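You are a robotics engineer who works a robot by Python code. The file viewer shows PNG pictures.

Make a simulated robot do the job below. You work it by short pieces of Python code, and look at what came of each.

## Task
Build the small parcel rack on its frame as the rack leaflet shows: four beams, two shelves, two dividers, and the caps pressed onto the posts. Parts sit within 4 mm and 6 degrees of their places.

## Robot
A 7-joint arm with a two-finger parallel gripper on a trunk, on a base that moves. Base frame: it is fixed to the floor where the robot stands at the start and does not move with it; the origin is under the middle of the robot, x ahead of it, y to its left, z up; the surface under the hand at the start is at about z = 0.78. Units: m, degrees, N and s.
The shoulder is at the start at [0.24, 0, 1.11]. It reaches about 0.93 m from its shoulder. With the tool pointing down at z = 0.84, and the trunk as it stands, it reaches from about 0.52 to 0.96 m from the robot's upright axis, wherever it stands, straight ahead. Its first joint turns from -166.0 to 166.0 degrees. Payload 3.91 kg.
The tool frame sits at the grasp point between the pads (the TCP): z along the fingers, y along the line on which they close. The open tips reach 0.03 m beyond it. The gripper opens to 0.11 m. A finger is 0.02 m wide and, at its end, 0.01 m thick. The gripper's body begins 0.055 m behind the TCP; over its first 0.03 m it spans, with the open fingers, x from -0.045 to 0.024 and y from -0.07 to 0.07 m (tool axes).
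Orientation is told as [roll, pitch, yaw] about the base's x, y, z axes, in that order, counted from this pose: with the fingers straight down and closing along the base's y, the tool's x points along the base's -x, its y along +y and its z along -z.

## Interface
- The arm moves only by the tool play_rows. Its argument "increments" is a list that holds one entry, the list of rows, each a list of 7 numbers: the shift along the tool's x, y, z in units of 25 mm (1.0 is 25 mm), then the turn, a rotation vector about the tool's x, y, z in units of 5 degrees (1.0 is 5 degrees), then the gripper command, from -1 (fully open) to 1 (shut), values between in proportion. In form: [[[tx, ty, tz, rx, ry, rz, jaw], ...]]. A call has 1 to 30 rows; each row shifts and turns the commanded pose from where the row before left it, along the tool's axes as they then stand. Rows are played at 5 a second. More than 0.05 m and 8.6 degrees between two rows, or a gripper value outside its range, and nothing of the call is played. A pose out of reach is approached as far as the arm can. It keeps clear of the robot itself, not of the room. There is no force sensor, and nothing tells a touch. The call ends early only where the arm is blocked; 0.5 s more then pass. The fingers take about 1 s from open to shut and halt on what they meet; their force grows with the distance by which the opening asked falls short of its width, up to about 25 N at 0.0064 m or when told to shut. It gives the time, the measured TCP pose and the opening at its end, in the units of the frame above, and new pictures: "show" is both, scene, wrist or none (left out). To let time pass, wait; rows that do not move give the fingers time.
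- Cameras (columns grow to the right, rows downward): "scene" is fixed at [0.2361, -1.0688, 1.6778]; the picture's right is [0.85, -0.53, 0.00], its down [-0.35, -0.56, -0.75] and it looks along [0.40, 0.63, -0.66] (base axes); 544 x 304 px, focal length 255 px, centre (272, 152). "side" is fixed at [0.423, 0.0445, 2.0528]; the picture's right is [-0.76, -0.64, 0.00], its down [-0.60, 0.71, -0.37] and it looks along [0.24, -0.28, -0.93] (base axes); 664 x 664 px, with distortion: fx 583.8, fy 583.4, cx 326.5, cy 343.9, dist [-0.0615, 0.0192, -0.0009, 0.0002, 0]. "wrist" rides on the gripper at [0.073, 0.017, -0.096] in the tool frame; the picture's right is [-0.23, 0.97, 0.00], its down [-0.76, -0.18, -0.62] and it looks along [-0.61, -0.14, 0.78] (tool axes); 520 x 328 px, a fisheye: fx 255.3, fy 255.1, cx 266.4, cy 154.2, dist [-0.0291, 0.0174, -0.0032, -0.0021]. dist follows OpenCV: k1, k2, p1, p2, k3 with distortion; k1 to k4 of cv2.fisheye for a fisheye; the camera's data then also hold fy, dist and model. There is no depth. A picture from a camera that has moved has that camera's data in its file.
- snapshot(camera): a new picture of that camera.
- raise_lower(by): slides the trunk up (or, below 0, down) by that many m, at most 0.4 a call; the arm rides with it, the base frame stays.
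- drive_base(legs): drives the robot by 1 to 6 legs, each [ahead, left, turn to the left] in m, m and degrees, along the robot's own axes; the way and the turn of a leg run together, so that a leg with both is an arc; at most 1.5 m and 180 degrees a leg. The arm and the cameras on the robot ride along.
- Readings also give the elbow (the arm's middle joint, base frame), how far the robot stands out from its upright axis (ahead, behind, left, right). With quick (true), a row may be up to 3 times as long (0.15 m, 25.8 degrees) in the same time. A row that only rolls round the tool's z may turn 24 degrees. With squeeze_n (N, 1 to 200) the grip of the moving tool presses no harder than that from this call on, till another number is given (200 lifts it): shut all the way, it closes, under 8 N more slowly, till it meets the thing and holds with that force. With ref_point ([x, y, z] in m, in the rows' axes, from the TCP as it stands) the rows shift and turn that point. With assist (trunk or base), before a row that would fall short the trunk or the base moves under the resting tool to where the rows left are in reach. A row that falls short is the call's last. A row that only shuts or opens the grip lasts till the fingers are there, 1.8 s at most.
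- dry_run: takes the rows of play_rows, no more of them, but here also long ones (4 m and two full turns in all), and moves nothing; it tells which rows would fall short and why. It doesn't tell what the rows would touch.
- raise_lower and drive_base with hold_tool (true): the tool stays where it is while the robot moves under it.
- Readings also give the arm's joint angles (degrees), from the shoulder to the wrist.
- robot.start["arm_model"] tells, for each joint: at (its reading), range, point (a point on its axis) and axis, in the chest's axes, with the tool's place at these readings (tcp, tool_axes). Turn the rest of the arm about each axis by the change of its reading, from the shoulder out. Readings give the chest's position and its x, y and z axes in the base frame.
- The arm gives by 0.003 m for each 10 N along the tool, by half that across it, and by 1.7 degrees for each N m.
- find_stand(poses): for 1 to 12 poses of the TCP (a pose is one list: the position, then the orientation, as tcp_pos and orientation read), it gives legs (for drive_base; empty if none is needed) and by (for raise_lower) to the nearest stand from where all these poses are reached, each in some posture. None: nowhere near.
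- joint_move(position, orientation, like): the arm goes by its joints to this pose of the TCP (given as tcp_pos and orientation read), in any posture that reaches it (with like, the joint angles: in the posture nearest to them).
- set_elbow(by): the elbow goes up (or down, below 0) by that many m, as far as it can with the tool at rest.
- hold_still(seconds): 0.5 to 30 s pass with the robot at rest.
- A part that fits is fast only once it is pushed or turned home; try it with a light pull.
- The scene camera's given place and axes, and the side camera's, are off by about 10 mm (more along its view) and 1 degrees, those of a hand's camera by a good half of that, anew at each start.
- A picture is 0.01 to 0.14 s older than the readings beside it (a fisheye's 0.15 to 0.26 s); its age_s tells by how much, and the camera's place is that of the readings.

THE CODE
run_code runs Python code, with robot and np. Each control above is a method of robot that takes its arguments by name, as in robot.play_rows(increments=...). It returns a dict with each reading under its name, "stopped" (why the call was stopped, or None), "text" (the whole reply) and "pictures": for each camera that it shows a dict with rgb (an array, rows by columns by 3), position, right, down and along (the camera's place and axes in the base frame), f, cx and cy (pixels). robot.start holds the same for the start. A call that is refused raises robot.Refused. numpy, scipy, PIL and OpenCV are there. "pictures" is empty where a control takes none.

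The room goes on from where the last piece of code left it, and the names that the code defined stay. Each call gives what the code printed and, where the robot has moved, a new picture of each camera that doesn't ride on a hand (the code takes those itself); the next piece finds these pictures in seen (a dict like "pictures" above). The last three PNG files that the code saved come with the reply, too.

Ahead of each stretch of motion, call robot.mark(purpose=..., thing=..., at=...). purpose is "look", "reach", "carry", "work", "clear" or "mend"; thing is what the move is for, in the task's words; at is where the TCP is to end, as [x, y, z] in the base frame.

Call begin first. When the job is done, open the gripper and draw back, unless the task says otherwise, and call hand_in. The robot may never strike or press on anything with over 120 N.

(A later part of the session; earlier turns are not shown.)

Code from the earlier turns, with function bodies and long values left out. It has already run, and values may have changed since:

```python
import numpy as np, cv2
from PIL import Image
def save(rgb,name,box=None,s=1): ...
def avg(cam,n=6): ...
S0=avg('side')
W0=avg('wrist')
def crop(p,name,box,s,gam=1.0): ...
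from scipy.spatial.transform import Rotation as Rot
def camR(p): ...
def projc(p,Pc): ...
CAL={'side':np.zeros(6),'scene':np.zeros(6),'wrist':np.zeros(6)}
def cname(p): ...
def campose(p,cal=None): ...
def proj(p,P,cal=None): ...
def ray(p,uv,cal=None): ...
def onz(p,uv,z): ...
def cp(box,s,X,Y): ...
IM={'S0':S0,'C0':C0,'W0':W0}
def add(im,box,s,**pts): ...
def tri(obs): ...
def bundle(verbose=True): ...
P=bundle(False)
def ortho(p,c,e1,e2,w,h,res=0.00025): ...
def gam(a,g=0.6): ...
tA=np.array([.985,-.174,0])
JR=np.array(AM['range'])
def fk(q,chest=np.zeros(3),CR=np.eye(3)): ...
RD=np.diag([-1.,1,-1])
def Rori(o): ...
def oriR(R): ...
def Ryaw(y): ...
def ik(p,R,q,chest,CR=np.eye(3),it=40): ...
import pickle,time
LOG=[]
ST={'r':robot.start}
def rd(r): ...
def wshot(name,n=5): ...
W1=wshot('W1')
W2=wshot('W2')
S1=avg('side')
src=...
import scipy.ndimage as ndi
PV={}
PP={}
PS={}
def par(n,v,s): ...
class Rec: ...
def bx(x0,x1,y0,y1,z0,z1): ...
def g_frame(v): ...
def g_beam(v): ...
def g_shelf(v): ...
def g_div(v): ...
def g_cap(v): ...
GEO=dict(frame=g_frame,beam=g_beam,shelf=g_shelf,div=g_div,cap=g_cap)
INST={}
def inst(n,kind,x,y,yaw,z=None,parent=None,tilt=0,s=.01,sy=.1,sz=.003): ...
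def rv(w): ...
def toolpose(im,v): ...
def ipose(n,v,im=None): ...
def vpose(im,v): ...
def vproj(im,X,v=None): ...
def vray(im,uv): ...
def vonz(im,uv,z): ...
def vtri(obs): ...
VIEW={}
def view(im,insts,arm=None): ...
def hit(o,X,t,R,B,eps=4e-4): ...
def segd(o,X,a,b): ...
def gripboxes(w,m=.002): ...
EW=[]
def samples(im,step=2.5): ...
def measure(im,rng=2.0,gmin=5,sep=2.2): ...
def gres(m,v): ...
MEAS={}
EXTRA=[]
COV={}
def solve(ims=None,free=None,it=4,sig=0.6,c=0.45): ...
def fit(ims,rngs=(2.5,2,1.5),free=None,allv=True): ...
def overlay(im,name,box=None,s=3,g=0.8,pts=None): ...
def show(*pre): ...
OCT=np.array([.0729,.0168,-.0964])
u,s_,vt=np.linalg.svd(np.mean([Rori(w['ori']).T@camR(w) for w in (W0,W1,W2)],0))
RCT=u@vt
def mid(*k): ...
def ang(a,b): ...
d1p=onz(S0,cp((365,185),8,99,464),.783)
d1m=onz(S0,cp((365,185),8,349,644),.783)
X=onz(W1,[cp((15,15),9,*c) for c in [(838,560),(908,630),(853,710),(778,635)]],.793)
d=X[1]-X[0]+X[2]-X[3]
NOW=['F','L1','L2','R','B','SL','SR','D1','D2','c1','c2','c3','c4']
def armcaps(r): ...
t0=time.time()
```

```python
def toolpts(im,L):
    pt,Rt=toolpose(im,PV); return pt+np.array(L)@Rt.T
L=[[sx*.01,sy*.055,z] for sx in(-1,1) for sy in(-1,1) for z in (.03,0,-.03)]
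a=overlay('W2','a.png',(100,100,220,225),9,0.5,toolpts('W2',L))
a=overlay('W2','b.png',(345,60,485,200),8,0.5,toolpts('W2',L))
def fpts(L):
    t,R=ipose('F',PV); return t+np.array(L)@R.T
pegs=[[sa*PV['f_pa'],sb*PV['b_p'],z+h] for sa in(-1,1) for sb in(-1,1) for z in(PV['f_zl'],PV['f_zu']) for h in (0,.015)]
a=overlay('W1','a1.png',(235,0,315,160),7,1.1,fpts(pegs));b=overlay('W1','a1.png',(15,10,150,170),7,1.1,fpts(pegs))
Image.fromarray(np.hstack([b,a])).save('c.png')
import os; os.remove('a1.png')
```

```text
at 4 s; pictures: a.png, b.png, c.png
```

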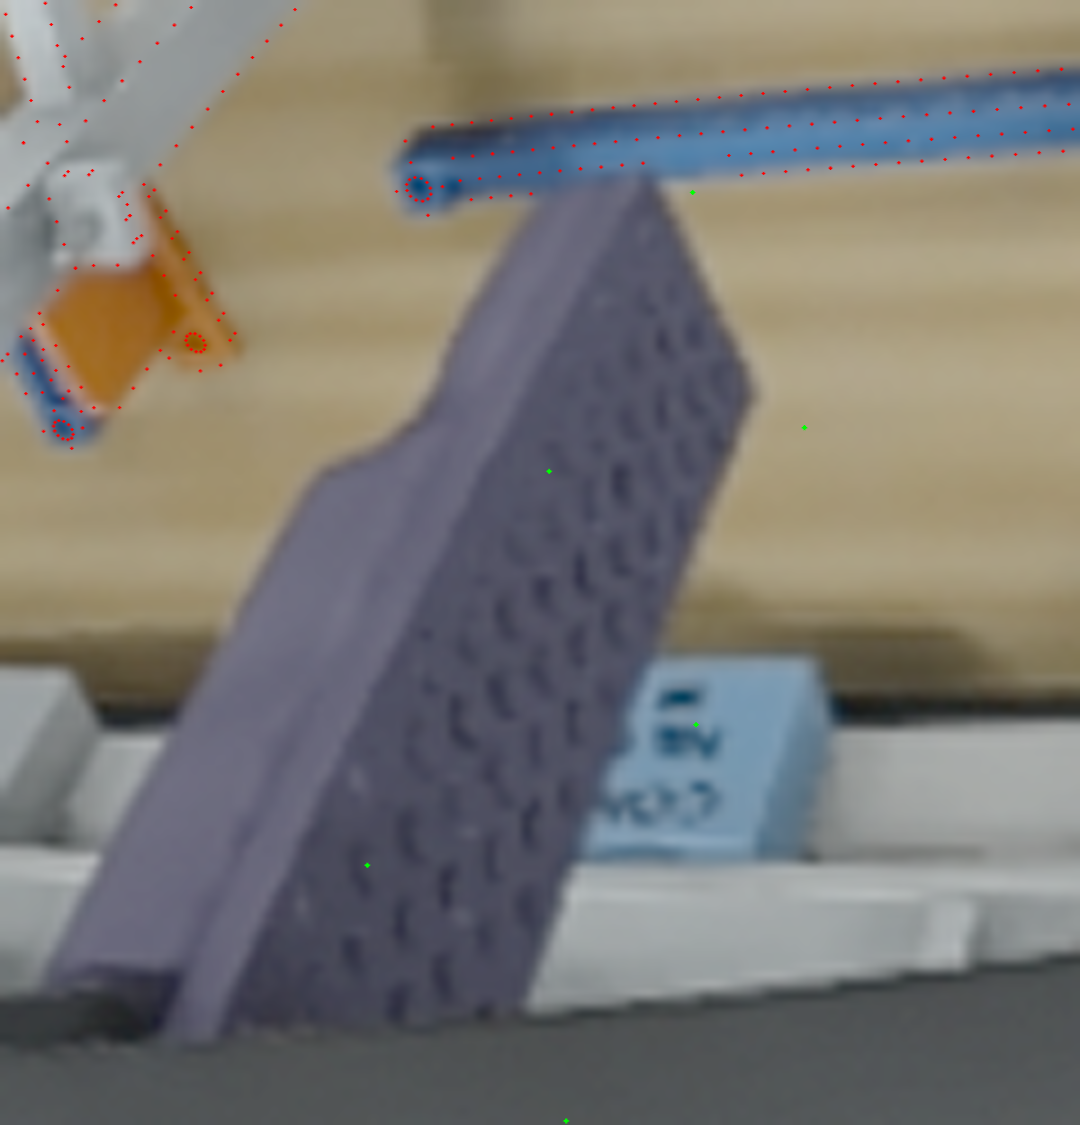

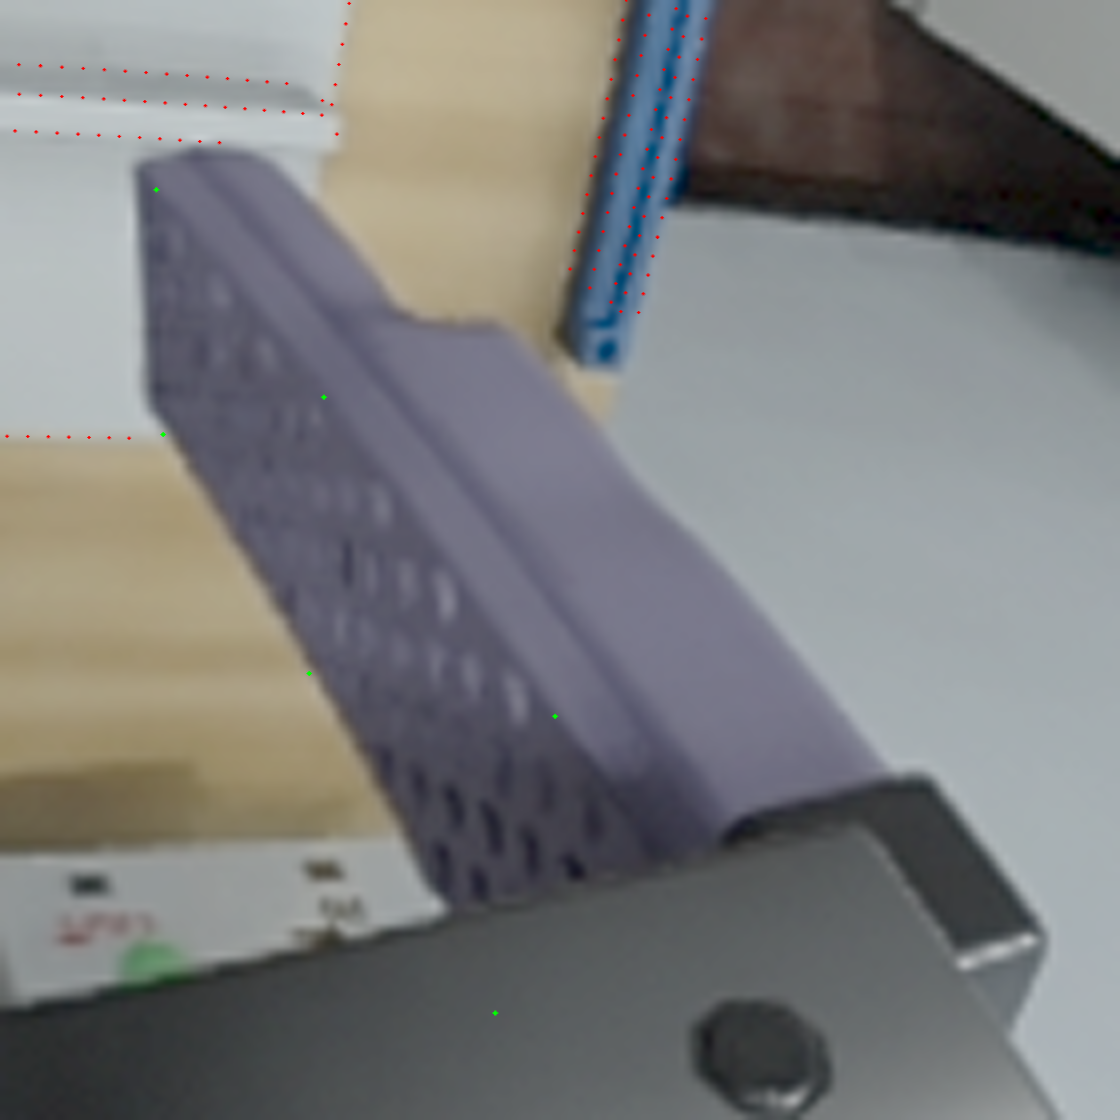

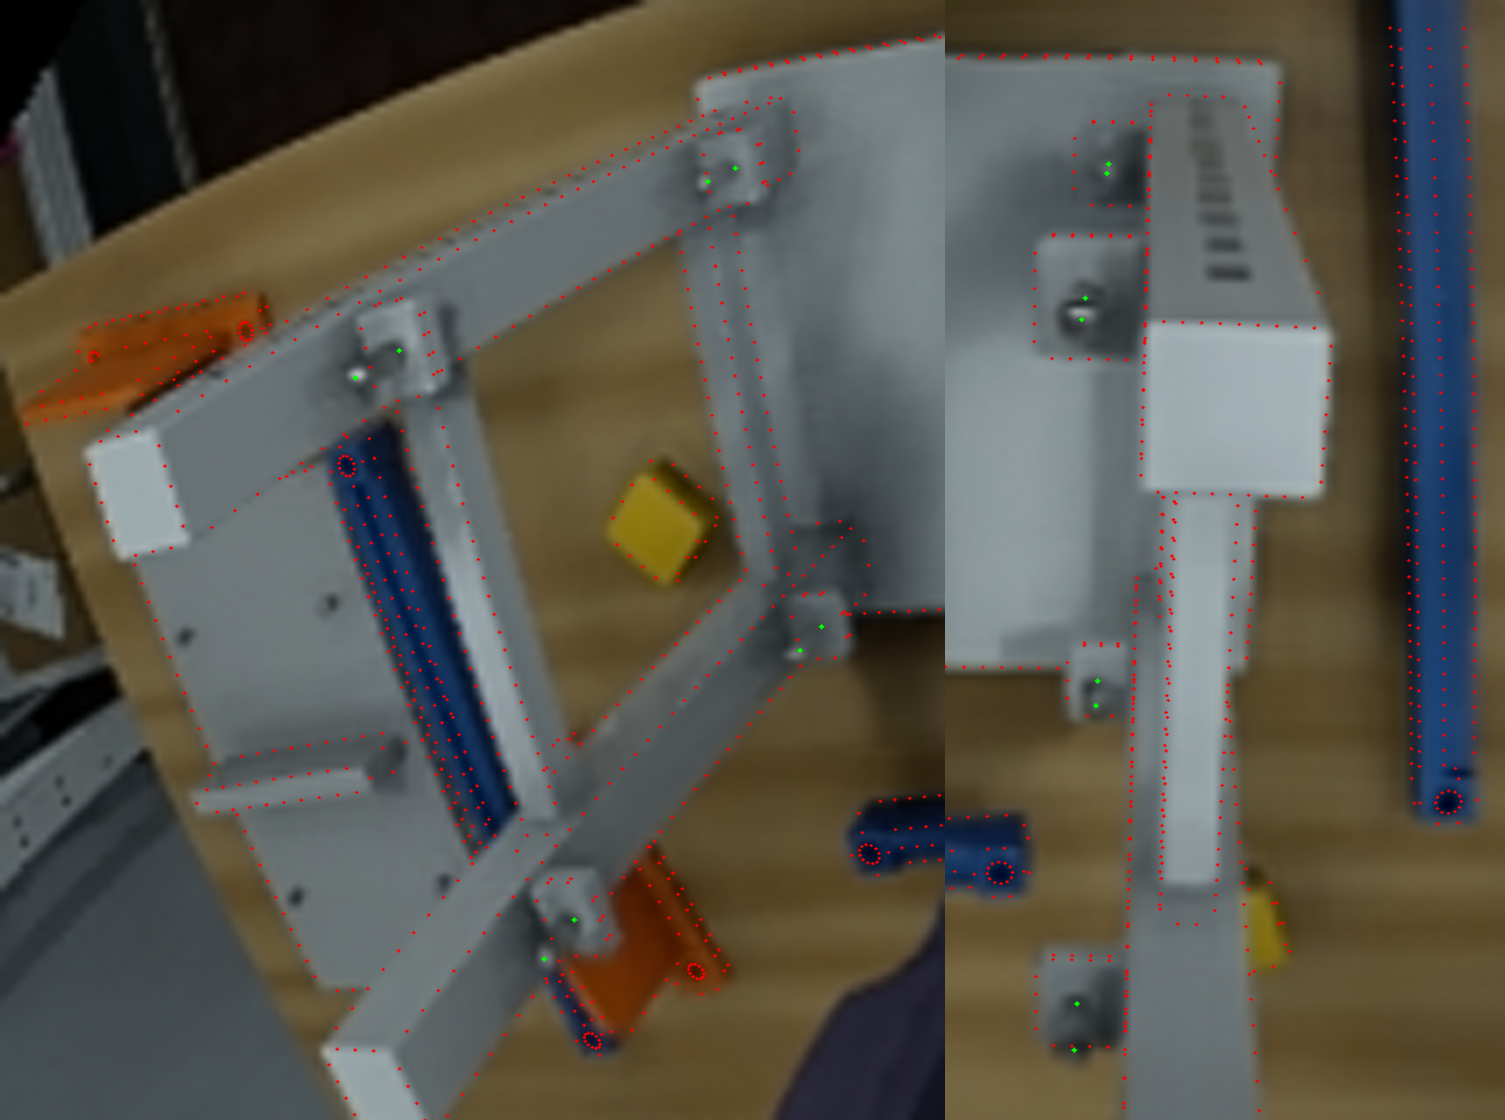

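```python
par('g_hw',.0095,.001);par('g_tap',0,.02);par('g_z',.03,.0007);par('g_dy',0,.0005);par('g_x',0,.0003)
def toolproj(L,v):
    cal=np.array([v['wrist.c%d'%i] for i in range(6)]); return projc(W0,(np.atleast_2d(L)-(OCT+RCT@cal[:3]))@(RCT@rv(cal[3:])))
FG=[(-1,1,(100,100),9,(648,175),[(225,1035),(480,470)]),(-1,-1,(100,100),9,(757,392),[(525,1005),(660,650)]),(1,1,(345,60),8,(135,168),[(610,783),(400,490)]),(1,-1,(345,60),8,(148,402),[(447,915),(290,620)])]
def fingres(v):
    r=[]
    for sy,sx,box,s,tip,ln in FG:
        z=np.linspace(v['g_z'],-.05,60); L=np.c_[v['g_x']+sx*(v['g_hw']+v['g_tap']*(v['g_z']-z)),np.full(60,sy*(.055+v['g_dy'])),z]; uv=toolproj(L,v)
        r+=list(uv[0]-np.array(cp(box,s,*tip)))
        for q in ln:
            q=np.array(cp(box,s,*q)); r.append((np.interp(q[1],uv[:,1],uv[:,0])-q[0])*.8)
    return np.array(r)
EXTRA[:]=[dict(fn=fingres,w=np.ones(16),c=20)]
par('f_cu',.183,.004);par('f_bt',.007,.001);par('f_ch',.012,.002);par('f_cl',.054,.004)
# three noisy readings of each tool pose: average the camera's place and the TCP reading
def fuse(im):
    p=IM[im]; Rc=camR(p)@RCT.T; Rr=Rori(p['ori']); p['R0']=camR(p)
    p['Rt']=rv(.5*Rot.from_matrix(Rr@Rc.T).as_rotvec())@Rc; p['pt']=.5*(np.array(p['position'])-p['Rt']@OCT+p['tcp'])
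for im in('W0','W1','W2'): fuse(im)
solve(c=3)
fit(['S0','S1','C0','W0','W1','W2'],(3,2,1.5,1.5))
print(fingres(PV))
show('zt','wrist','g_','f_','b_','s_','F.','L2','W0','W1','W2')
overlay('W1','a.png');
```

```text
fit (6343, np.float64(0.13456476233050957))
[ 0.2544 -0.1298 -0.563   0.6801 -0.0019  0.5248  0.2811 -0.3266  0.4803 -0.3101 -0.3409 -0.0389 -0.115  -0.3532  0.4512 -0.5362]
zt=782.13(1.82)
wrist.c0=-1.18(0.26) wrist.c1=3.45(0.56) wrist.c2=5.12(1.28) wrist.c3=0.16(0.05) wrist.c4=0.54(0.08) wrist.c5=-0.16(0.09)
g_hw=9.33(0.20) g_tap=2.47(4.50) g_z=29.97(0.69) g_dy=0.21(0.46) g_x=0.06(0.30)
f_ha=91.02(0.26) f_hb=170.63(0.47) f_t=8.25(0.57) f_pa=69.61(0.19) f_pb=148.98(0.40) f_pw=11.65(0.05) f_H=270.52(0.78) f_zl=64.70(0.84) f_zu=209.02(0.69) f_bw=9.89(0.18) f_bi=119.98(0.37) f_bt=6.52(0.47) f_cl=54.45(0.52) f_cu=196.43(0.65) f_cw=5.37(0.09) f_ch=13.61(0.32)
b_L=135.22(0.54) b_w=8.88(0.07) b_h=20.38(0.29) b_l=120.00(4.00) b_hl=13.73(0.27) b_yl=-1.42(0.27) b_r=3.96(0.08) b_p=127.66(0.35) b_py=0.03(0.13)
s_w=69.17(0.20) s_L=117.57(0.32) s_t=3.63(0.36) s_rl=59.06(0.36) s_rw=5.48(0.10) s_rh=29.39(0.44)
F.x=655.65(0.86) F.y=-316.85(0.72) F.yaw=-15.01(0.12)
L2.x=711.63(0.88) L2.y=-104.23(0.47) L2.yaw=-8.62(0.13)
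W0.t0=0.13(0.48) W0.r0=-0.04(0.04) W0.t1=0.33(0.52) W0.r1=0.00(0.05) W0.t2=0.28(0.40) W0.r2=-0.04(0.04)
W1.t0=0.48(0.39) W1.r0=0.02(0.04) W1.t1=-1.25(0.39) W1.r1=0.05(0.04) W1.t2=-1.13(0.37) W1.r2=0.01(0.04)
W2.t0=-0.72(0.40) W2.r0=0.03(0.04) W2.t1=0.69(0.40) W2.r1=-0.05(0.05) W2.t2=0.83(0.38) W2.r2=0.03(0.04)
at 4 s; pictures: a.png
```

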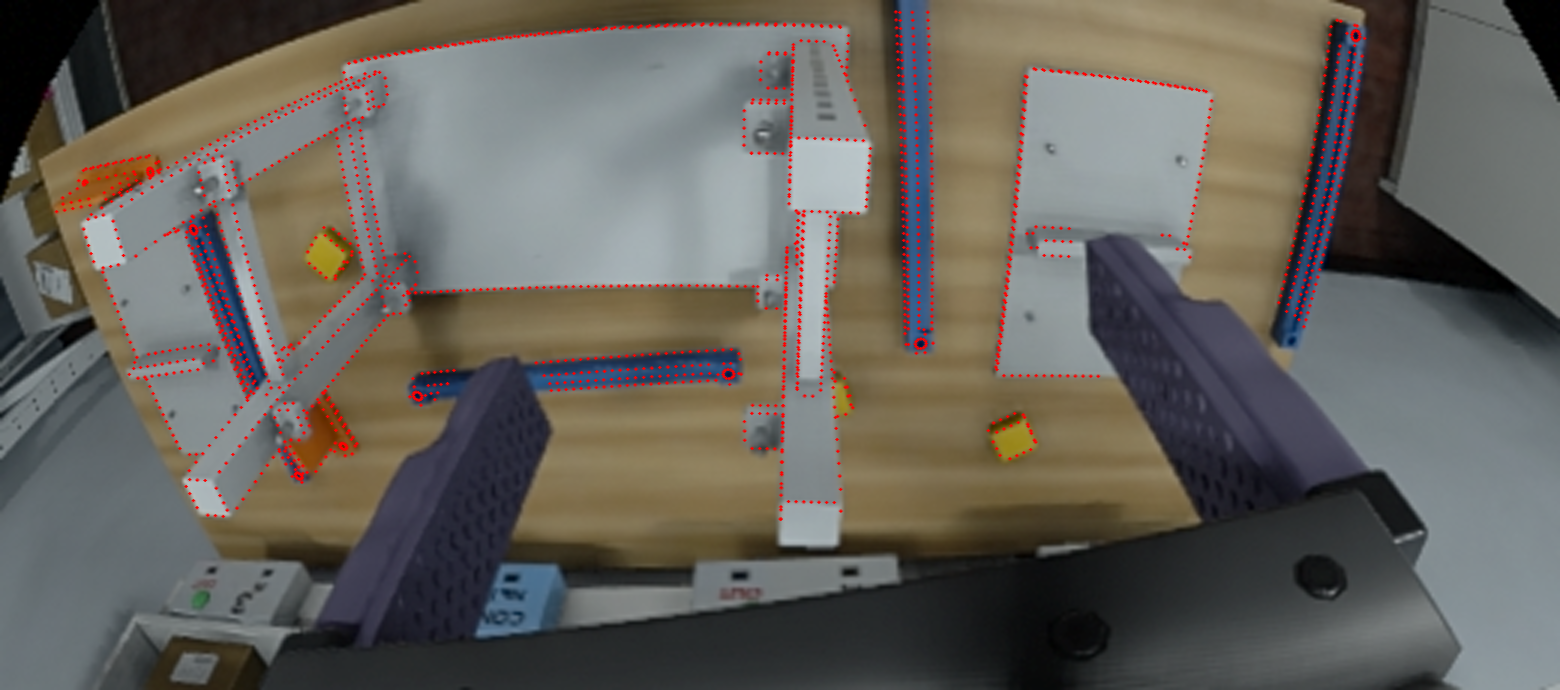

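```python
src2=r'''
CMD={}
def jaw(w): return float(np.clip(1-2*w/0.11,-1,1))
def P6(p,yaw,roll=0,pitch=0): return np.array([p[0],p[1],p[2],roll,pitch,yaw],float)
def R6(x):  # yaw about the vertical, after roll / pitch about the hand's own level axes
    return Rori(x[3:6])
def plan(wps,x0=None,j0=None,acc=0.5,wmax=40):
    """wps: list of dict(x=pose6, v=speed, r=corner fraction in m, j=jaw at the end of the leg)"""
    x0=CMD['x'] if x0 is None else x0; j0=CMD['j'] if j0 is None else j0
    K=[np.r_[x0,j0]]
    for w in wps: K.append(np.r_[w['x'],w.get('j',K[-1][6])])
    ln=lambda d:max(np.linalg.norm(d[:3]),np.linalg.norm(d[3:6])/200,1e-6)
    pts=[K[0]];vs=[]
    for i in range(1,len(K)):
        w=wps[i-1]; v=w.get('v',.2); r=w.get('r',.04) if i<len(K)-1 else 0
        a=K[i]+(K[i-1]-K[i])*min(.5,r/ln(K[i]-K[i-1])); s0=pts[-1]
        for s in np.linspace(0,1,41)[1:]: pts.append(s0+(a-s0)*s); vs.append(v)
        if r>0:
            b=K[i]+(K[i+1]-K[i])*min(.5,r/ln(K[i+1]-K[i])); v2=wps[i].get('v',.2)
            for s in np.linspace(0,1,21)[1:]: pts.append((1-s)**2*a+2*s*(1-s)*K[i]+s*s*b); vs.append(v+(v2-v)*s)
    pts=np.array(pts); d=np.diff(pts,axis=0); dl=np.linalg.norm(d[:,:3],axis=1); da=np.linalg.norm(d[:,3:6],axis=1)
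    ds=np.maximum(np.maximum(dl,da/200),1e-9); vl=ds/np.maximum(np.maximum(dl/np.array(vs),da/wmax),1e-9); vl=np.where(ds<2e-9,1,vl)
    V=np.r_[0,np.minimum(vl[:-1],vl[1:]),0]
    for i in range(1,len(V)): V[i]=min(V[i],np.sqrt(V[i-1]**2+2*acc*ds[i-1]))
    for i in range(len(V)-2,-1,-1): V[i]=min(V[i],np.sqrt(V[i+1]**2+2*acc*ds[i]))
    T=np.r_[0,np.cumsum(2*ds/np.maximum(V[:-1]+V[1:],1e-6))]; n=max(1,int(np.ceil(T[-1]/.2-.05)))
    return np.array([[np.interp(t,T,pts[:,k]) for k in range(7)] for t in np.linspace(0,T[-1],n+1)[1:]])
def torows(X,x0=None):
    x=CMD['x'] if x0 is None else x0; rows=[]
    for y in X:
        R=R6(x); rows.append([float(u) for u in np.r_[R.T@(y[:3]-x[:3])/.025,np.degrees(Rot.from_matrix(R.T@R6(y)).as_rotvec())/5,np.clip(y[6],-1,1)]]); x=y
    return rows
def play(X,**kw):
    X=np.array(X)
    for i in range(0,len(X),30):
        Y=X[i:i+30]; r=robot.play_rows(increments=[torows(Y)],**kw); CMD['x']=Y[-1][:6].copy(); CMD['j']=Y[-1][6]
        if r['stopped'] or i+30>=len(X): rd(r)
        if r['stopped']: print(r['text']); break
    e=np.array(r['tcp_pos'])-CMD['x'][:3]; er=np.degrees(Rot.from_matrix(Rori(r['orientation'])@R6(CMD['x']).T).as_rotvec())
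    LOG.append(dict(r=r,cmd=CMD['x'].copy())); print('  rows',len(X),'read-cmd mm',(e*1000).round(1),'deg',er.round(2))
    return r
def go(wps,**kw): return play(plan(wps),**kw)
def grip(j,n=1,**kw): return play([np.r_[CMD['x'],j]]*n,**kw)
def dry(X):
    r=robot.dry_run(increments=[torows(np.array(X)[:30])]); print('dry:',r['text'][:600])
def look(name,insts=None,rngs=(3,2,1.5),only=True):
    p=wshot(name); p['cmd']=CMD['x'].copy(); fuse(name); view(name,insts or NOW)
    fit([name],rngs,free=(lambda k:k.startswith(name+'.')),allv=False)
    return p
def est(name):
    pt,Rt=toolpose(name,PV); c=IM[name]['cmd']
    print(name,'tool',pt,oriR(Rt).round(2),' minus cmd',((pt-c[:3])*1000).round(1),np.degrees(Rot.from_matrix(Rt@R6(c).T).as_rotvec()).round(2)); return pt,Rt
def ipos(n):
    t,R=ipose(n,PV); return t,np.degrees(np.arctan2(R[1,0],R[0,0]))
def F2W(a,b,z):
    t,R=ipose('F',PV); return t+R@np.array([a,b,z])
def W2F(p):
    t,R=ipose('F',PV); return (np.array(p)-t)@R
def uv2(y): return np.array([np.cos(np.radians(y)),np.sin(np.radians(y)),0])
'''
open('lib2.py','w').write(src2); exec(src2)
par('f_cu',.183,.004)
fit(['S0','S1','C0','W0','W1','W2'],(2,1.5)); show('f_c')
pt,Rt=toolpose('W2',PV); CMD['x']=np.r_[pt,oriR(Rt)]; CMD['j']=-1; print(CMD)
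c,y=ipos('L2'); side_=uv2(y+90)
X=plan([dict(x=P6(c+side_*.025+[0,0,.34],y),r=.08,j=jaw(.08)),dict(x=P6(c+side_*.02+[0,0,.14],y),j=jaw(.06))])
print(X); dry(X)
robot.mark(purpose='reach',thing='first beam',at=[float(u) for u in c+[0,0,.033]])
r=play(X); look('W3'); est('W3'); overlay('W3','a.png');
```

```text
fit (6441, np.float64(0.13220525786813542))
f_cl=54.88(0.51) f_cu=184.00(0.60) f_cw=5.62(0.08) f_ch=13.63(0.32)
{'x': array([ 0.6271, -0.1638,  1.2303,  0.0147, -0.0141, -0.3643]), 'j': -1}
[[ 0.6324 -0.1587  1.2238  0.0138 -0.0133 -0.8568 -0.9675]
 [ 0.6481 -0.1437  1.2044  0.0112 -0.0107 -2.3294 -0.8702]
 [ 0.6695 -0.1234  1.1782  0.0077 -0.0073 -4.3211 -0.7387]
 [ 0.6893 -0.1046  1.1498  0.0044 -0.0042 -6.1735 -0.6091]
 [ 0.7042 -0.0908  1.1161  0.0019 -0.0018 -7.5713 -0.489 ]
 [ 0.7128 -0.0831  1.0785  0.0004 -0.0004 -8.3873 -0.3863]
 [ 0.7152 -0.0816  1.0393  0.      0.     -8.6233 -0.3049]
 [ 0.7151 -0.0826  0.9998  0.      0.     -8.6233 -0.2333]
 [ 0.7149 -0.0835  0.9604  0.      0.     -8.6233 -0.1616]
 [ 0.7148 -0.0843  0.9313  0.      0.     -8.6233 -0.1087]
 [ 0.7148 -0.0845  0.9215  0.      0.     -8.6233 -0.0909]]
dry: every row is in reach
t 6.2 tcp [0.7137, -0.0879, 0.9224] ori [-0.2, -0.2, -8.7] w 0.0608 | q [-78.1, 87.6, 93.6, 120.0, 93.8, 87.9, 146.3] elbow [0.4248, 0.1305, 1.1432] chest [0.2138, -0.2131, 1.1584] stopped: None
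  rows 11 read-cmd mm [-1.1 -3.4  0.9] deg [-0.23 -0.17 -0.08]
fit (885, np.float64(0.2500528210018864))
W3 tool [ 0.713  -0.0861  0.9261] [-0.21 -0.09 -8.69]  minus cmd [-1.8 -1.6  4.5] [-0.22 -0.06 -0.07]
at 6 s; pictures: scene, side, a.png
```

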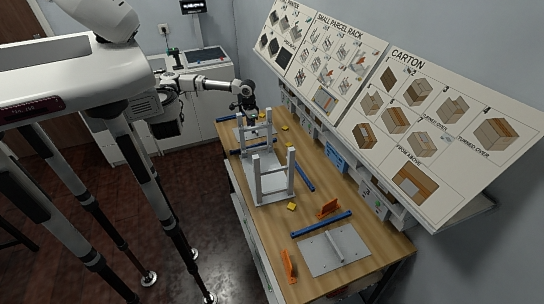

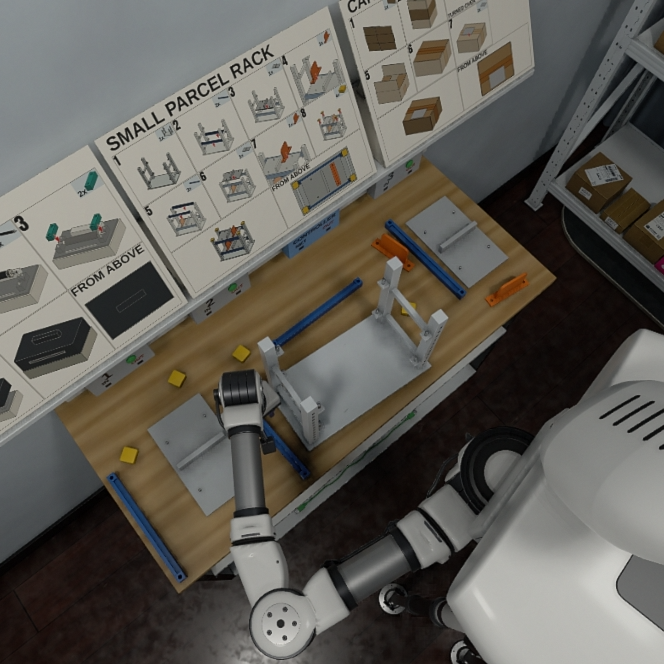

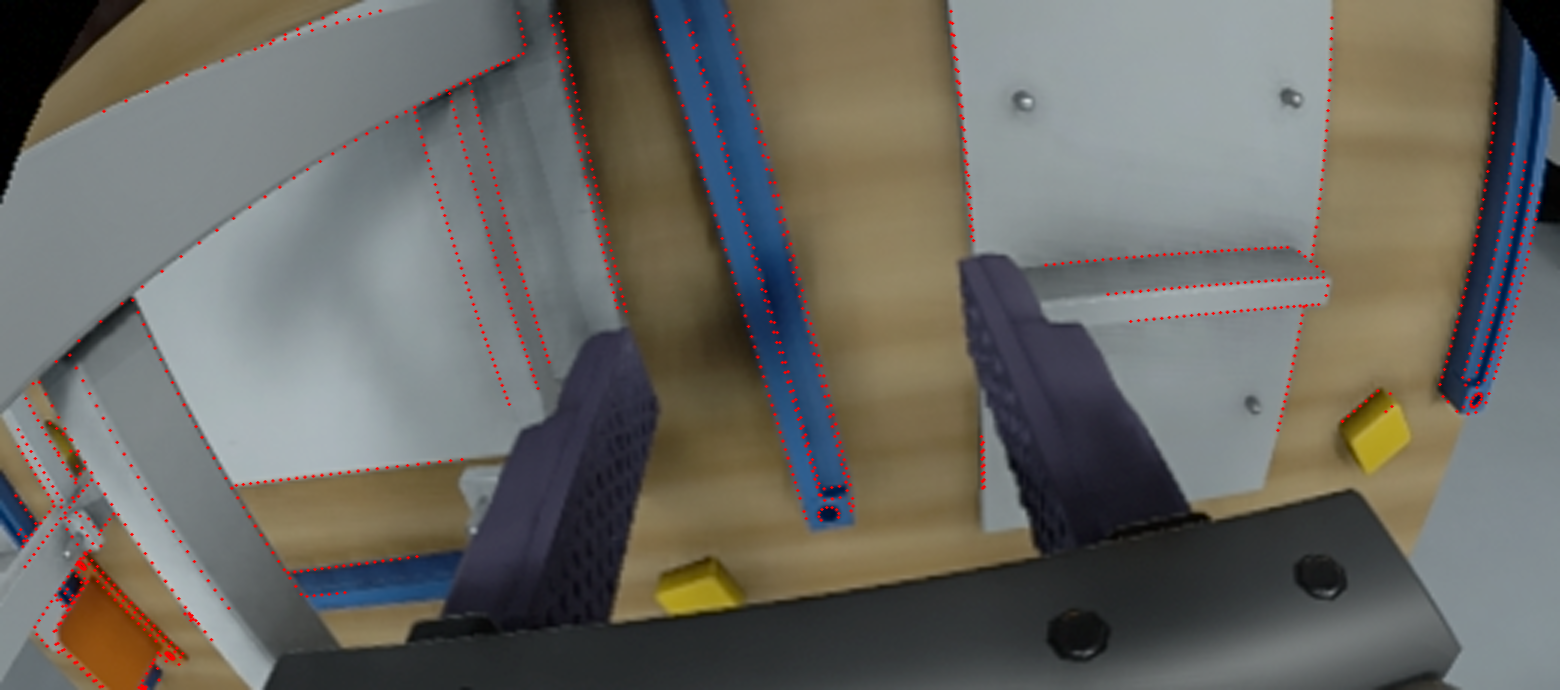

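```python
def gripboxes(w,m=.0015):
    B=[bx(-.046,.024,-.060,.060,-.085,-.0545)]
    for s in(-1,1):
        B+=[bx(-.0093-m,.0093+m,s*(w/2-m),s*(w/2+.009+m),-.06,.03+m),bx(-.0093-m,.0093+m,s*(w/2-m),s*(w/2+.016+m),-.06,.004+m),bx(-.02,.016,s*(w/2-.003),s*(w/2+.018),-.085,-.05)]
    return np.array(B)
for k in PS:
    if '.t' in k and k[0]=='W': PS[k]=.0009
fit(['S0','S1','C0','W0','W1','W2','W3'],(2,1.5,1.5))
show('zt','wrist','g_','f_','b_','s_','F.','L2','W0','W1','W2','W3'); est('W3')
print(IM['W3']['position']-Rori(IM['W3']['ori'])@OCT, fk(r['joint angles'],np.array(r['chest position']),np.array(r['chest axes']).T)[0])
overlay('W3','a.png');
```

```text
fit (7489, np.float64(0.134752281641827))
zt=778.17(1.65)
wrist.c0=-0.97(0.27) wrist.c1=3.51(0.55) wrist.c2=4.84(1.28) wrist.c3=0.19(0.04) wrist.c4=0.46(0.08) wrist.c5=-0.12(0.09)
g_hw=9.35(0.20) g_tap=2.44(4.49) g_z=29.97(0.69) g_dy=0.31(0.46) g_x=0.08(0.30)
f_ha=91.44(0.23) f_hb=171.38(0.41) f_t=9.82(0.36) f_pa=69.98(0.17) f_pb=149.75(0.35) f_pw=11.75(0.04) f_H=273.26(0.68) f_zl=66.00(0.46) f_zu=211.45(0.60) f_bw=10.00(0.17) f_bi=120.62(0.34) f_bt=6.71(0.40) f_cl=56.11(0.34) f_cu=186.21(0.48) f_cw=5.55(0.06) f_ch=14.69(0.11)
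b_L=135.89(0.42) b_w=8.91(0.06) b_h=20.78(0.20) b_l=120.23(0.46) b_hl=14.55(0.19) b_yl=-1.45(0.17) b_r=3.99(0.08) b_p=128.46(0.32) b_py=-0.02(0.12)
s_w=69.65(0.19) s_L=118.25(0.29) s_t=4.42(0.28) s_rl=59.58(0.33) s_rw=5.48(0.07) s_rh=30.50(0.32)
F.x=655.86(0.87) F.y=-318.61(0.72) F.yaw=-15.08(0.12)
L2.x=712.59(0.85) L2.y=-105.10(0.52) L2.yaw=-8.69(0.13)
W0.t0=0.29(0.60) W0.r0=-0.03(0.04) W0.t1=0.83(0.60) W0.r1=0.00(0.04) W0.t2=-0.16(0.51) W0.r2=-0.04(0.04)
W1.t0=0.65(0.48) W1.r0=0.03(0.04) W1.t1=-2.20(0.48) W1.r1=0.03(0.04) W1.t2=-1.74(0.48) W1.r2=0.00(0.04)
W2.t0=-0.65(0.49) W2.r0=0.04(0.04) W2.t1=-0.18(0.49) W2.r1=-0.07(0.04) W2.t2=0.80(0.52) W2.r2=0.03(0.04)
W3.t0=-0.61(0.50) W3.r0=-0.03(0.04) W3.t1=1.31(0.50) W3.r1=0.05(0.04) W3.t2=1.06(0.66) W3.r2=-0.01(0.04)
W3 tool [ 0.7136 -0.0866  0.9246] [-0.22 -0.04 -8.71]  minus cmd [-1.1 -2.1  3.1] [-0.23 -0.01 -0.08]
[ 0.715  -0.088   0.9249] [ 0.7143 -0.0873  0.9217]
at 6 s; pictures: a.png
```

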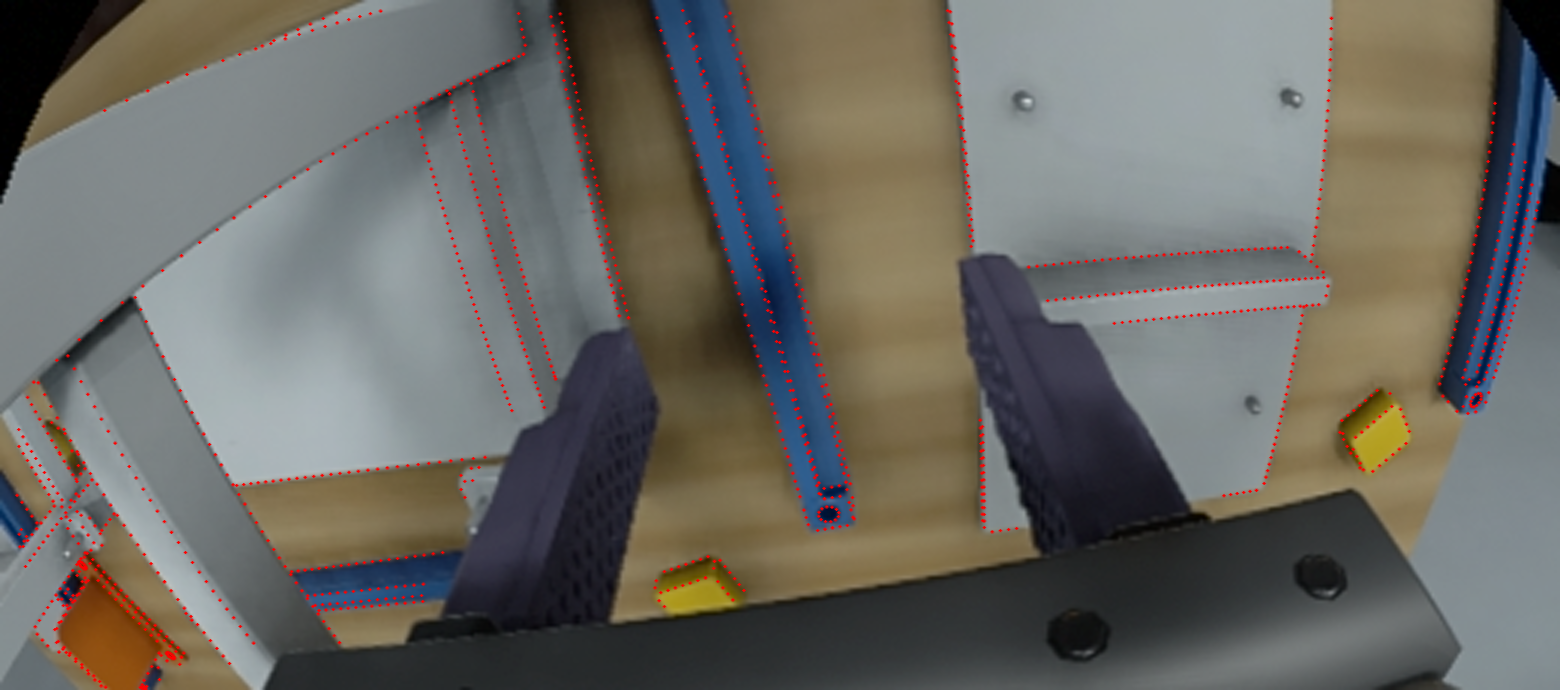

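```python
src3=r'''
OFF=np.zeros(6)
def setoff(name,rot=True):
    pt,Rt=est(name); OFF[:3]=pt-IM[name]['cmd'][:3]
    if rot:
        d=oriR(Rt)-IM[name]['cmd'][3:]; OFF[3:]=(d+180)%360-180
def W(p,yaw,roll=0,pitch=0,**kw): return dict(x=P6(p,yaw,roll,pitch)-OFF,**kw)
def boxdist(X,t,R,B):
    Y=(X-t)@R; B=np.array(B); d=np.maximum(B[None,:,0]-Y[:,None],Y[:,None]-B[None,:,1]); return (np.linalg.norm(np.maximum(d,0),axis=2)+np.minimum(d.max(2),0)).min(1)
def leafdist(X):
    A=X@tA; z=X[:,2]; poly=np.array([[.865,1.13],[.865,1.17],[1.03,1.43],[1.1,1.43],[1.1,.78],[1.02,.78],[1.02,1.13]],np.float32)*1000
    return np.array([-cv2.pointPolygonTest(poly,(float(a*1000),float(b*1000)),True)/1000 for a,b in zip(A,z)])
def surf(lo,hi,h=.008):
    g=[np.linspace(a,b,max(2,int(np.ceil((b-a)/h))+1)) for a,b in zip(lo,hi)]; G=np.stack(np.meshgrid(*g),-1).reshape(-1,3)
    return G[((G==np.array(lo))|(G==np.array(hi))).any(1)]
def handpts(w):
    D=dict(body=np.r_[surf([-.027,-.06,-.11],[.025,.06,-.055]),surf([-.045,-.02,-.12],[-.025,.02,-.06])],cam=surf([.06,-.003,-.135],[.10,.037,-.085]))
    D['fing']=np.concatenate([surf(*bx(-.01,.01,s*w/2,s*(w/2+.010),0,.03),.005) for s in(-1,1)]+[surf(*bx(-.012,.012,s*w/2,s*(w/2+.017),-.06,0)) for s in(-1,1)]); return D
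def null_elbow(q,p,R,chest,CR,z):
    for k in range(400):
        pp,RR,pts,axs=fk(q,chest,CR); e=z-pts[3][2]
        if abs(e)<.002: break
        J=np.vstack([np.cross(axs,pp-pts).T,axs.T]); n=np.linalg.svd(J)[2][-1]; dz=np.cross(axs[:3],pts[3]-pts[:3])[:,2]@n[:3]
        q2=q+n*np.sign(dz*e)*.5
        if (q2>JR[:,1]-1).any() or (q2<JR[:,0]+1).any() or abs(dz)<.01: break
        q,_=ik(p,R,q2,chest,CR)
    return q
def sim(X,q=None,skip=(),held=None,verbose=True,insts=None,x0=None,w=None):
    r=ST['r']; chest=np.array(r['chest position']); CR=np.array(r['chest axes']).T; q=np.array(r['joint angles']) if q is None else q
    G={n:(*ipose(n,PV),GEO[INST[n]['kind']](PV)[0]) for n in (insts or NOW) if n not in skip and INST[n]['parent']!='tool'}; best={}; x=CMD['x'] if x0 is None else x0; qs=[];em=0
    for i,y in enumerate(X):
        for s in(.5,1):
            xx=x+(y[:6]-x)*s+OFF; R=R6(xx); q,e=ik(xx[:3],R,q,chest,CR); em=max(em,e); pts=fk(q,chest,CR)[2]; L=np.linspace(0,1,15)[:,None]
            S={k:(xx[:3]+v@R.T,0) for k,v in handpts(w or max((1-y[6])*.055,0.018 if held else 0)).items()}
            S.update(upper=(pts[1]+L*(pts[3]-pts[1]),.06),fore=(pts[3]+L*(pts[5]-pts[3]),.06-.018*np.minimum(1,L[:,0]*2.5)),wrist=(pts[5]+L*(xx[:3]-.11*R[:,2]-pts[5]),.048-.008*L[:,0]))
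            if held:
                kind,t,Rh=held; S['held']=(xx[:3]+(t+np.concatenate([surf(*b,.005) for b in GEO[kind](PV)[0]])@Rh.T)@(R@RD).T,0)
            for k,(Q,rad) in S.items():
                D={n:(boxdist(Q,*g)-rad).min() for n,g in G.items() if np.linalg.norm(Q-g[0],axis=1).min()<.42}
                if (Q@tA).max()>.75: D['leaf']=(leafdist(Q[::1 if len(Q)<50 else 3])-rad).min()
                for n,d in D.items():
                    if d<best.get((k,n),(9,))[0]: best[(k,n)]=(d,i)
        x=y[:6]; qs.append(np.r_[q,pts[3][2]])
    qs=np.array(qs)
    if verbose:
        print('sim rows',len(X),'ik err %.4f'%em,'q end',qs[-1].round(2),'min',qs.min(0).round(1),'max',qs.max(0).round(1))
        print('  near:',', '.join('%s-%s %.0f@%d'%(k,n,d*1000,i) for (k,n),(d,i) in sorted(best.items(),key=lambda t:t[1][0]) if d<.04))
    return q
'''
open('lib3.py','w').write(src3); exec(src3)
setoff('W3')
c,y=ipos('L2'); side_=uv2(y+90); FY=ipos('F')[1]
X1=plan([W(c+side_*.004+[0,0,.06],y,r=.03,v=.12),W(c+[0,0,.0335],y,v=.06)])
q1=sim(X1)
held=('beam',np.array([0,0,-.0335]),np.eye(3))
wp=[W(c+side_*.004+[0,0,.06],y,v=.1),W(c+side_*.022+[0,0,.15],y),W(c+side_*.02+[0,0,.335],y,r=.04),W(F2W(0,0,.335),FY+90,r=.03),W(F2W(0,0,.135),FY+90,r=.03),W(F2W(.07,0,.125),FY+90,r=0),W(F2W(.07,0,.10),FY+90)]
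X2=plan(wp,x0=X1[-1][:6],j0=1)
r=ST['r'];chest=np.array(r['chest position']); CR=np.array(r['chest axes']).T
for z in(None,1.2,1.3,1.4):
    q=q1 if z is None else null_elbow(q1,X1[-1][:3]+OFF[:3],R6(X1[-1]),chest,CR,z)
    print(z,q.round(0),fk(q,chest,CR)[2][3]); sim(X2,q,skip=['L2'],held=held,x0=X1[-1][:6])
```

```text
W3 tool [ 0.7136 -0.0866  0.9246] [-0.22 -0.04 -8.71]  minus cmd [-1.1 -2.1  3.1] [-0.23 -0.01 -0.08]
sim rows 7 ik err 0.0000 q end [-75.6   79.8  106.03 116.87 106.53  80.66 144.23   1.09] min [-78.   79.8  94.4 116.9  94.5  80.7 144.2   1.1] max [-75.6  87.1 106.  120.  106.5  87.5 146.1   1.1]
  near: body-F 8@4, fing-F 9@6, fing-L2 18@4, wrist-F 22@6, fing-SL 30@6, fore-F 36@6
None [-76.  80. 106. 117. 107.  81. 144.] [0.4366 0.1185 1.0851]
sim rows 27 ik err 0.0000 q end [-36.31 107.3  113.67 117.41  84.29  61.5   28.69   1.25] min [-78.2  80.5  72.6 115.4  57.   61.5  24.3   1.1] max [-36.3 123.4 113.7 131.9 105.5 100.3 147.2   1.4]
  near: held-F 1@26, body-F 9@1, cam-F 21@25, wrist-F 23@0, fing-F 30@0, held-leaf 33@9, fore-F 36@0
1.2 [-67.  99. 119. 117.  95.  60. 140.] [0.4816 0.104  1.1994]
sim rows 27 ik err 0.0000 q end [-36.07 107.81 114.08 117.41  83.92  60.95  28.75   1.25] min [-80.8 100.1  78.  115.4  55.6  60.6  24.3   1.2] max [-36.1 124.  118.  131.9  93.7  80.9 154.6   1.4]
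  near: held-F 1@26, body-F 9@1, cam-F 21@25, wrist-F 23@0, fing-F 30@0, held-leaf 33@9, fore-F 38@0
1.3 [-53. 117. 138. 117.  80.  38. 141.] [0.5351 0.036  1.2981]
sim rows 27 ik err 0.0000 q end [-36.07 107.81 114.08 117.41  83.92  60.95  28.75   1.25] min [-81.  107.8  78.  115.4  55.6  38.3  24.3   1.3] max [-36.1 124.  136.5 131.9  83.9  79.8 156.9   1.4]
  near: held-F 1@26, body-F 9@1, cam-F 21@25, wrist-F 23@0, fing-F 30@0, held-leaf 33@9, fore-F 36@0
1.4 [-46. 122. 146. 117.  73.  30. 144.] [0.5534 0.0013 1.3232]
sim rows 27 ik err 0.0000 q end [-36.07 107.81 114.08 117.41  83.92  60.95  28.75   1.25] min [-81.  107.8  78.  115.4  55.6  30.9  24.3   1.3] max [-36.1 124.  144.6 131.9  83.9  79.8 156.9   1.4]
  near: held-F 1@26, body-F 9@1, cam-F 21@25, wrist-F 23@0, fing-F 30@0, held-leaf 33@9, fore-F 35@0
at 6 s; pictures: none, as the robot has not moved
```

```python
X1=plan([W(c+side_*.005+[0,0,.06],y,r=.03,v=.12,j=jaw(.046)),W(c+[0,0,.034],y,v=.06)])
sim(X1)
r=play(X1); look('W4'); pt,Rt=est('W4'); t,R=ipose('L2',PV); print('tool in beam',(pt-t)@R*1000)
d=(pt-t)@R
if abs(d[1])<.004 and .031<d[2]<.0375:
    r=grip(1); 
    IM['W5']=wshot('W5')
    crop(IM['W5'],'b.png',(0,0,520,230),3,.8)
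overlay('W4','a.png');
```

```text
sim rows 7 ik err 0.0000 q end [-75.61  79.82 105.97 116.91 106.49  80.71 144.22   1.09] min [-78.1  79.8  94.4 116.9  94.5  80.7 144.2   1.1] max [-75.6  87.2 106.  120.  106.5  87.5 146.2   1.1]
  near: body-F 8@4, fing-L2 11@4, fing-F 16@6, wrist-F 22@6, fore-F 36@6, fing-SL 37@5
t 8.2 tcp [0.7131, -0.1036, 0.8096] ori [0.3, 0.1, -8.8] w 0.0467 | q [-75.3, 79.7, 106.4, 116.4, 107.0, 80.4, 144.4] elbow [0.4368, 0.1145, 1.0858] chest [0.2125, -0.2126, 1.1612] stopped: None
  rows 7 read-cmd mm [-0.6 -0.6  0.5] deg [ 0.09  0.05 -0.19]
fit (429, np.float64(0.26687264701689817))
W4 tool [ 0.713  -0.1033  0.8094] [ 0.21  0.11 -8.74]  minus cmd [-0.7 -0.3  0.4] [-0.    0.07 -0.13]
tool in beam [ 0.1124  1.8281 31.2473]
t 9.2 tcp [0.7142, -0.1037, 0.8101] ori [0.2, 0.2, -8.9] w 0.0175 | q [-75.4, 79.7, 106.4, 116.3, 106.7, 80.4, 144.7] elbow [0.4398, 0.1167, 1.0854] chest [0.2126, -0.2126, 1.1611] stopped: None
  rows 1 read-cmd mm [ 0.5 -0.7  1. ] deg [ 0.    0.16 -0.29]
at 9 s; pictures: scene, side, b.png, a.png
```

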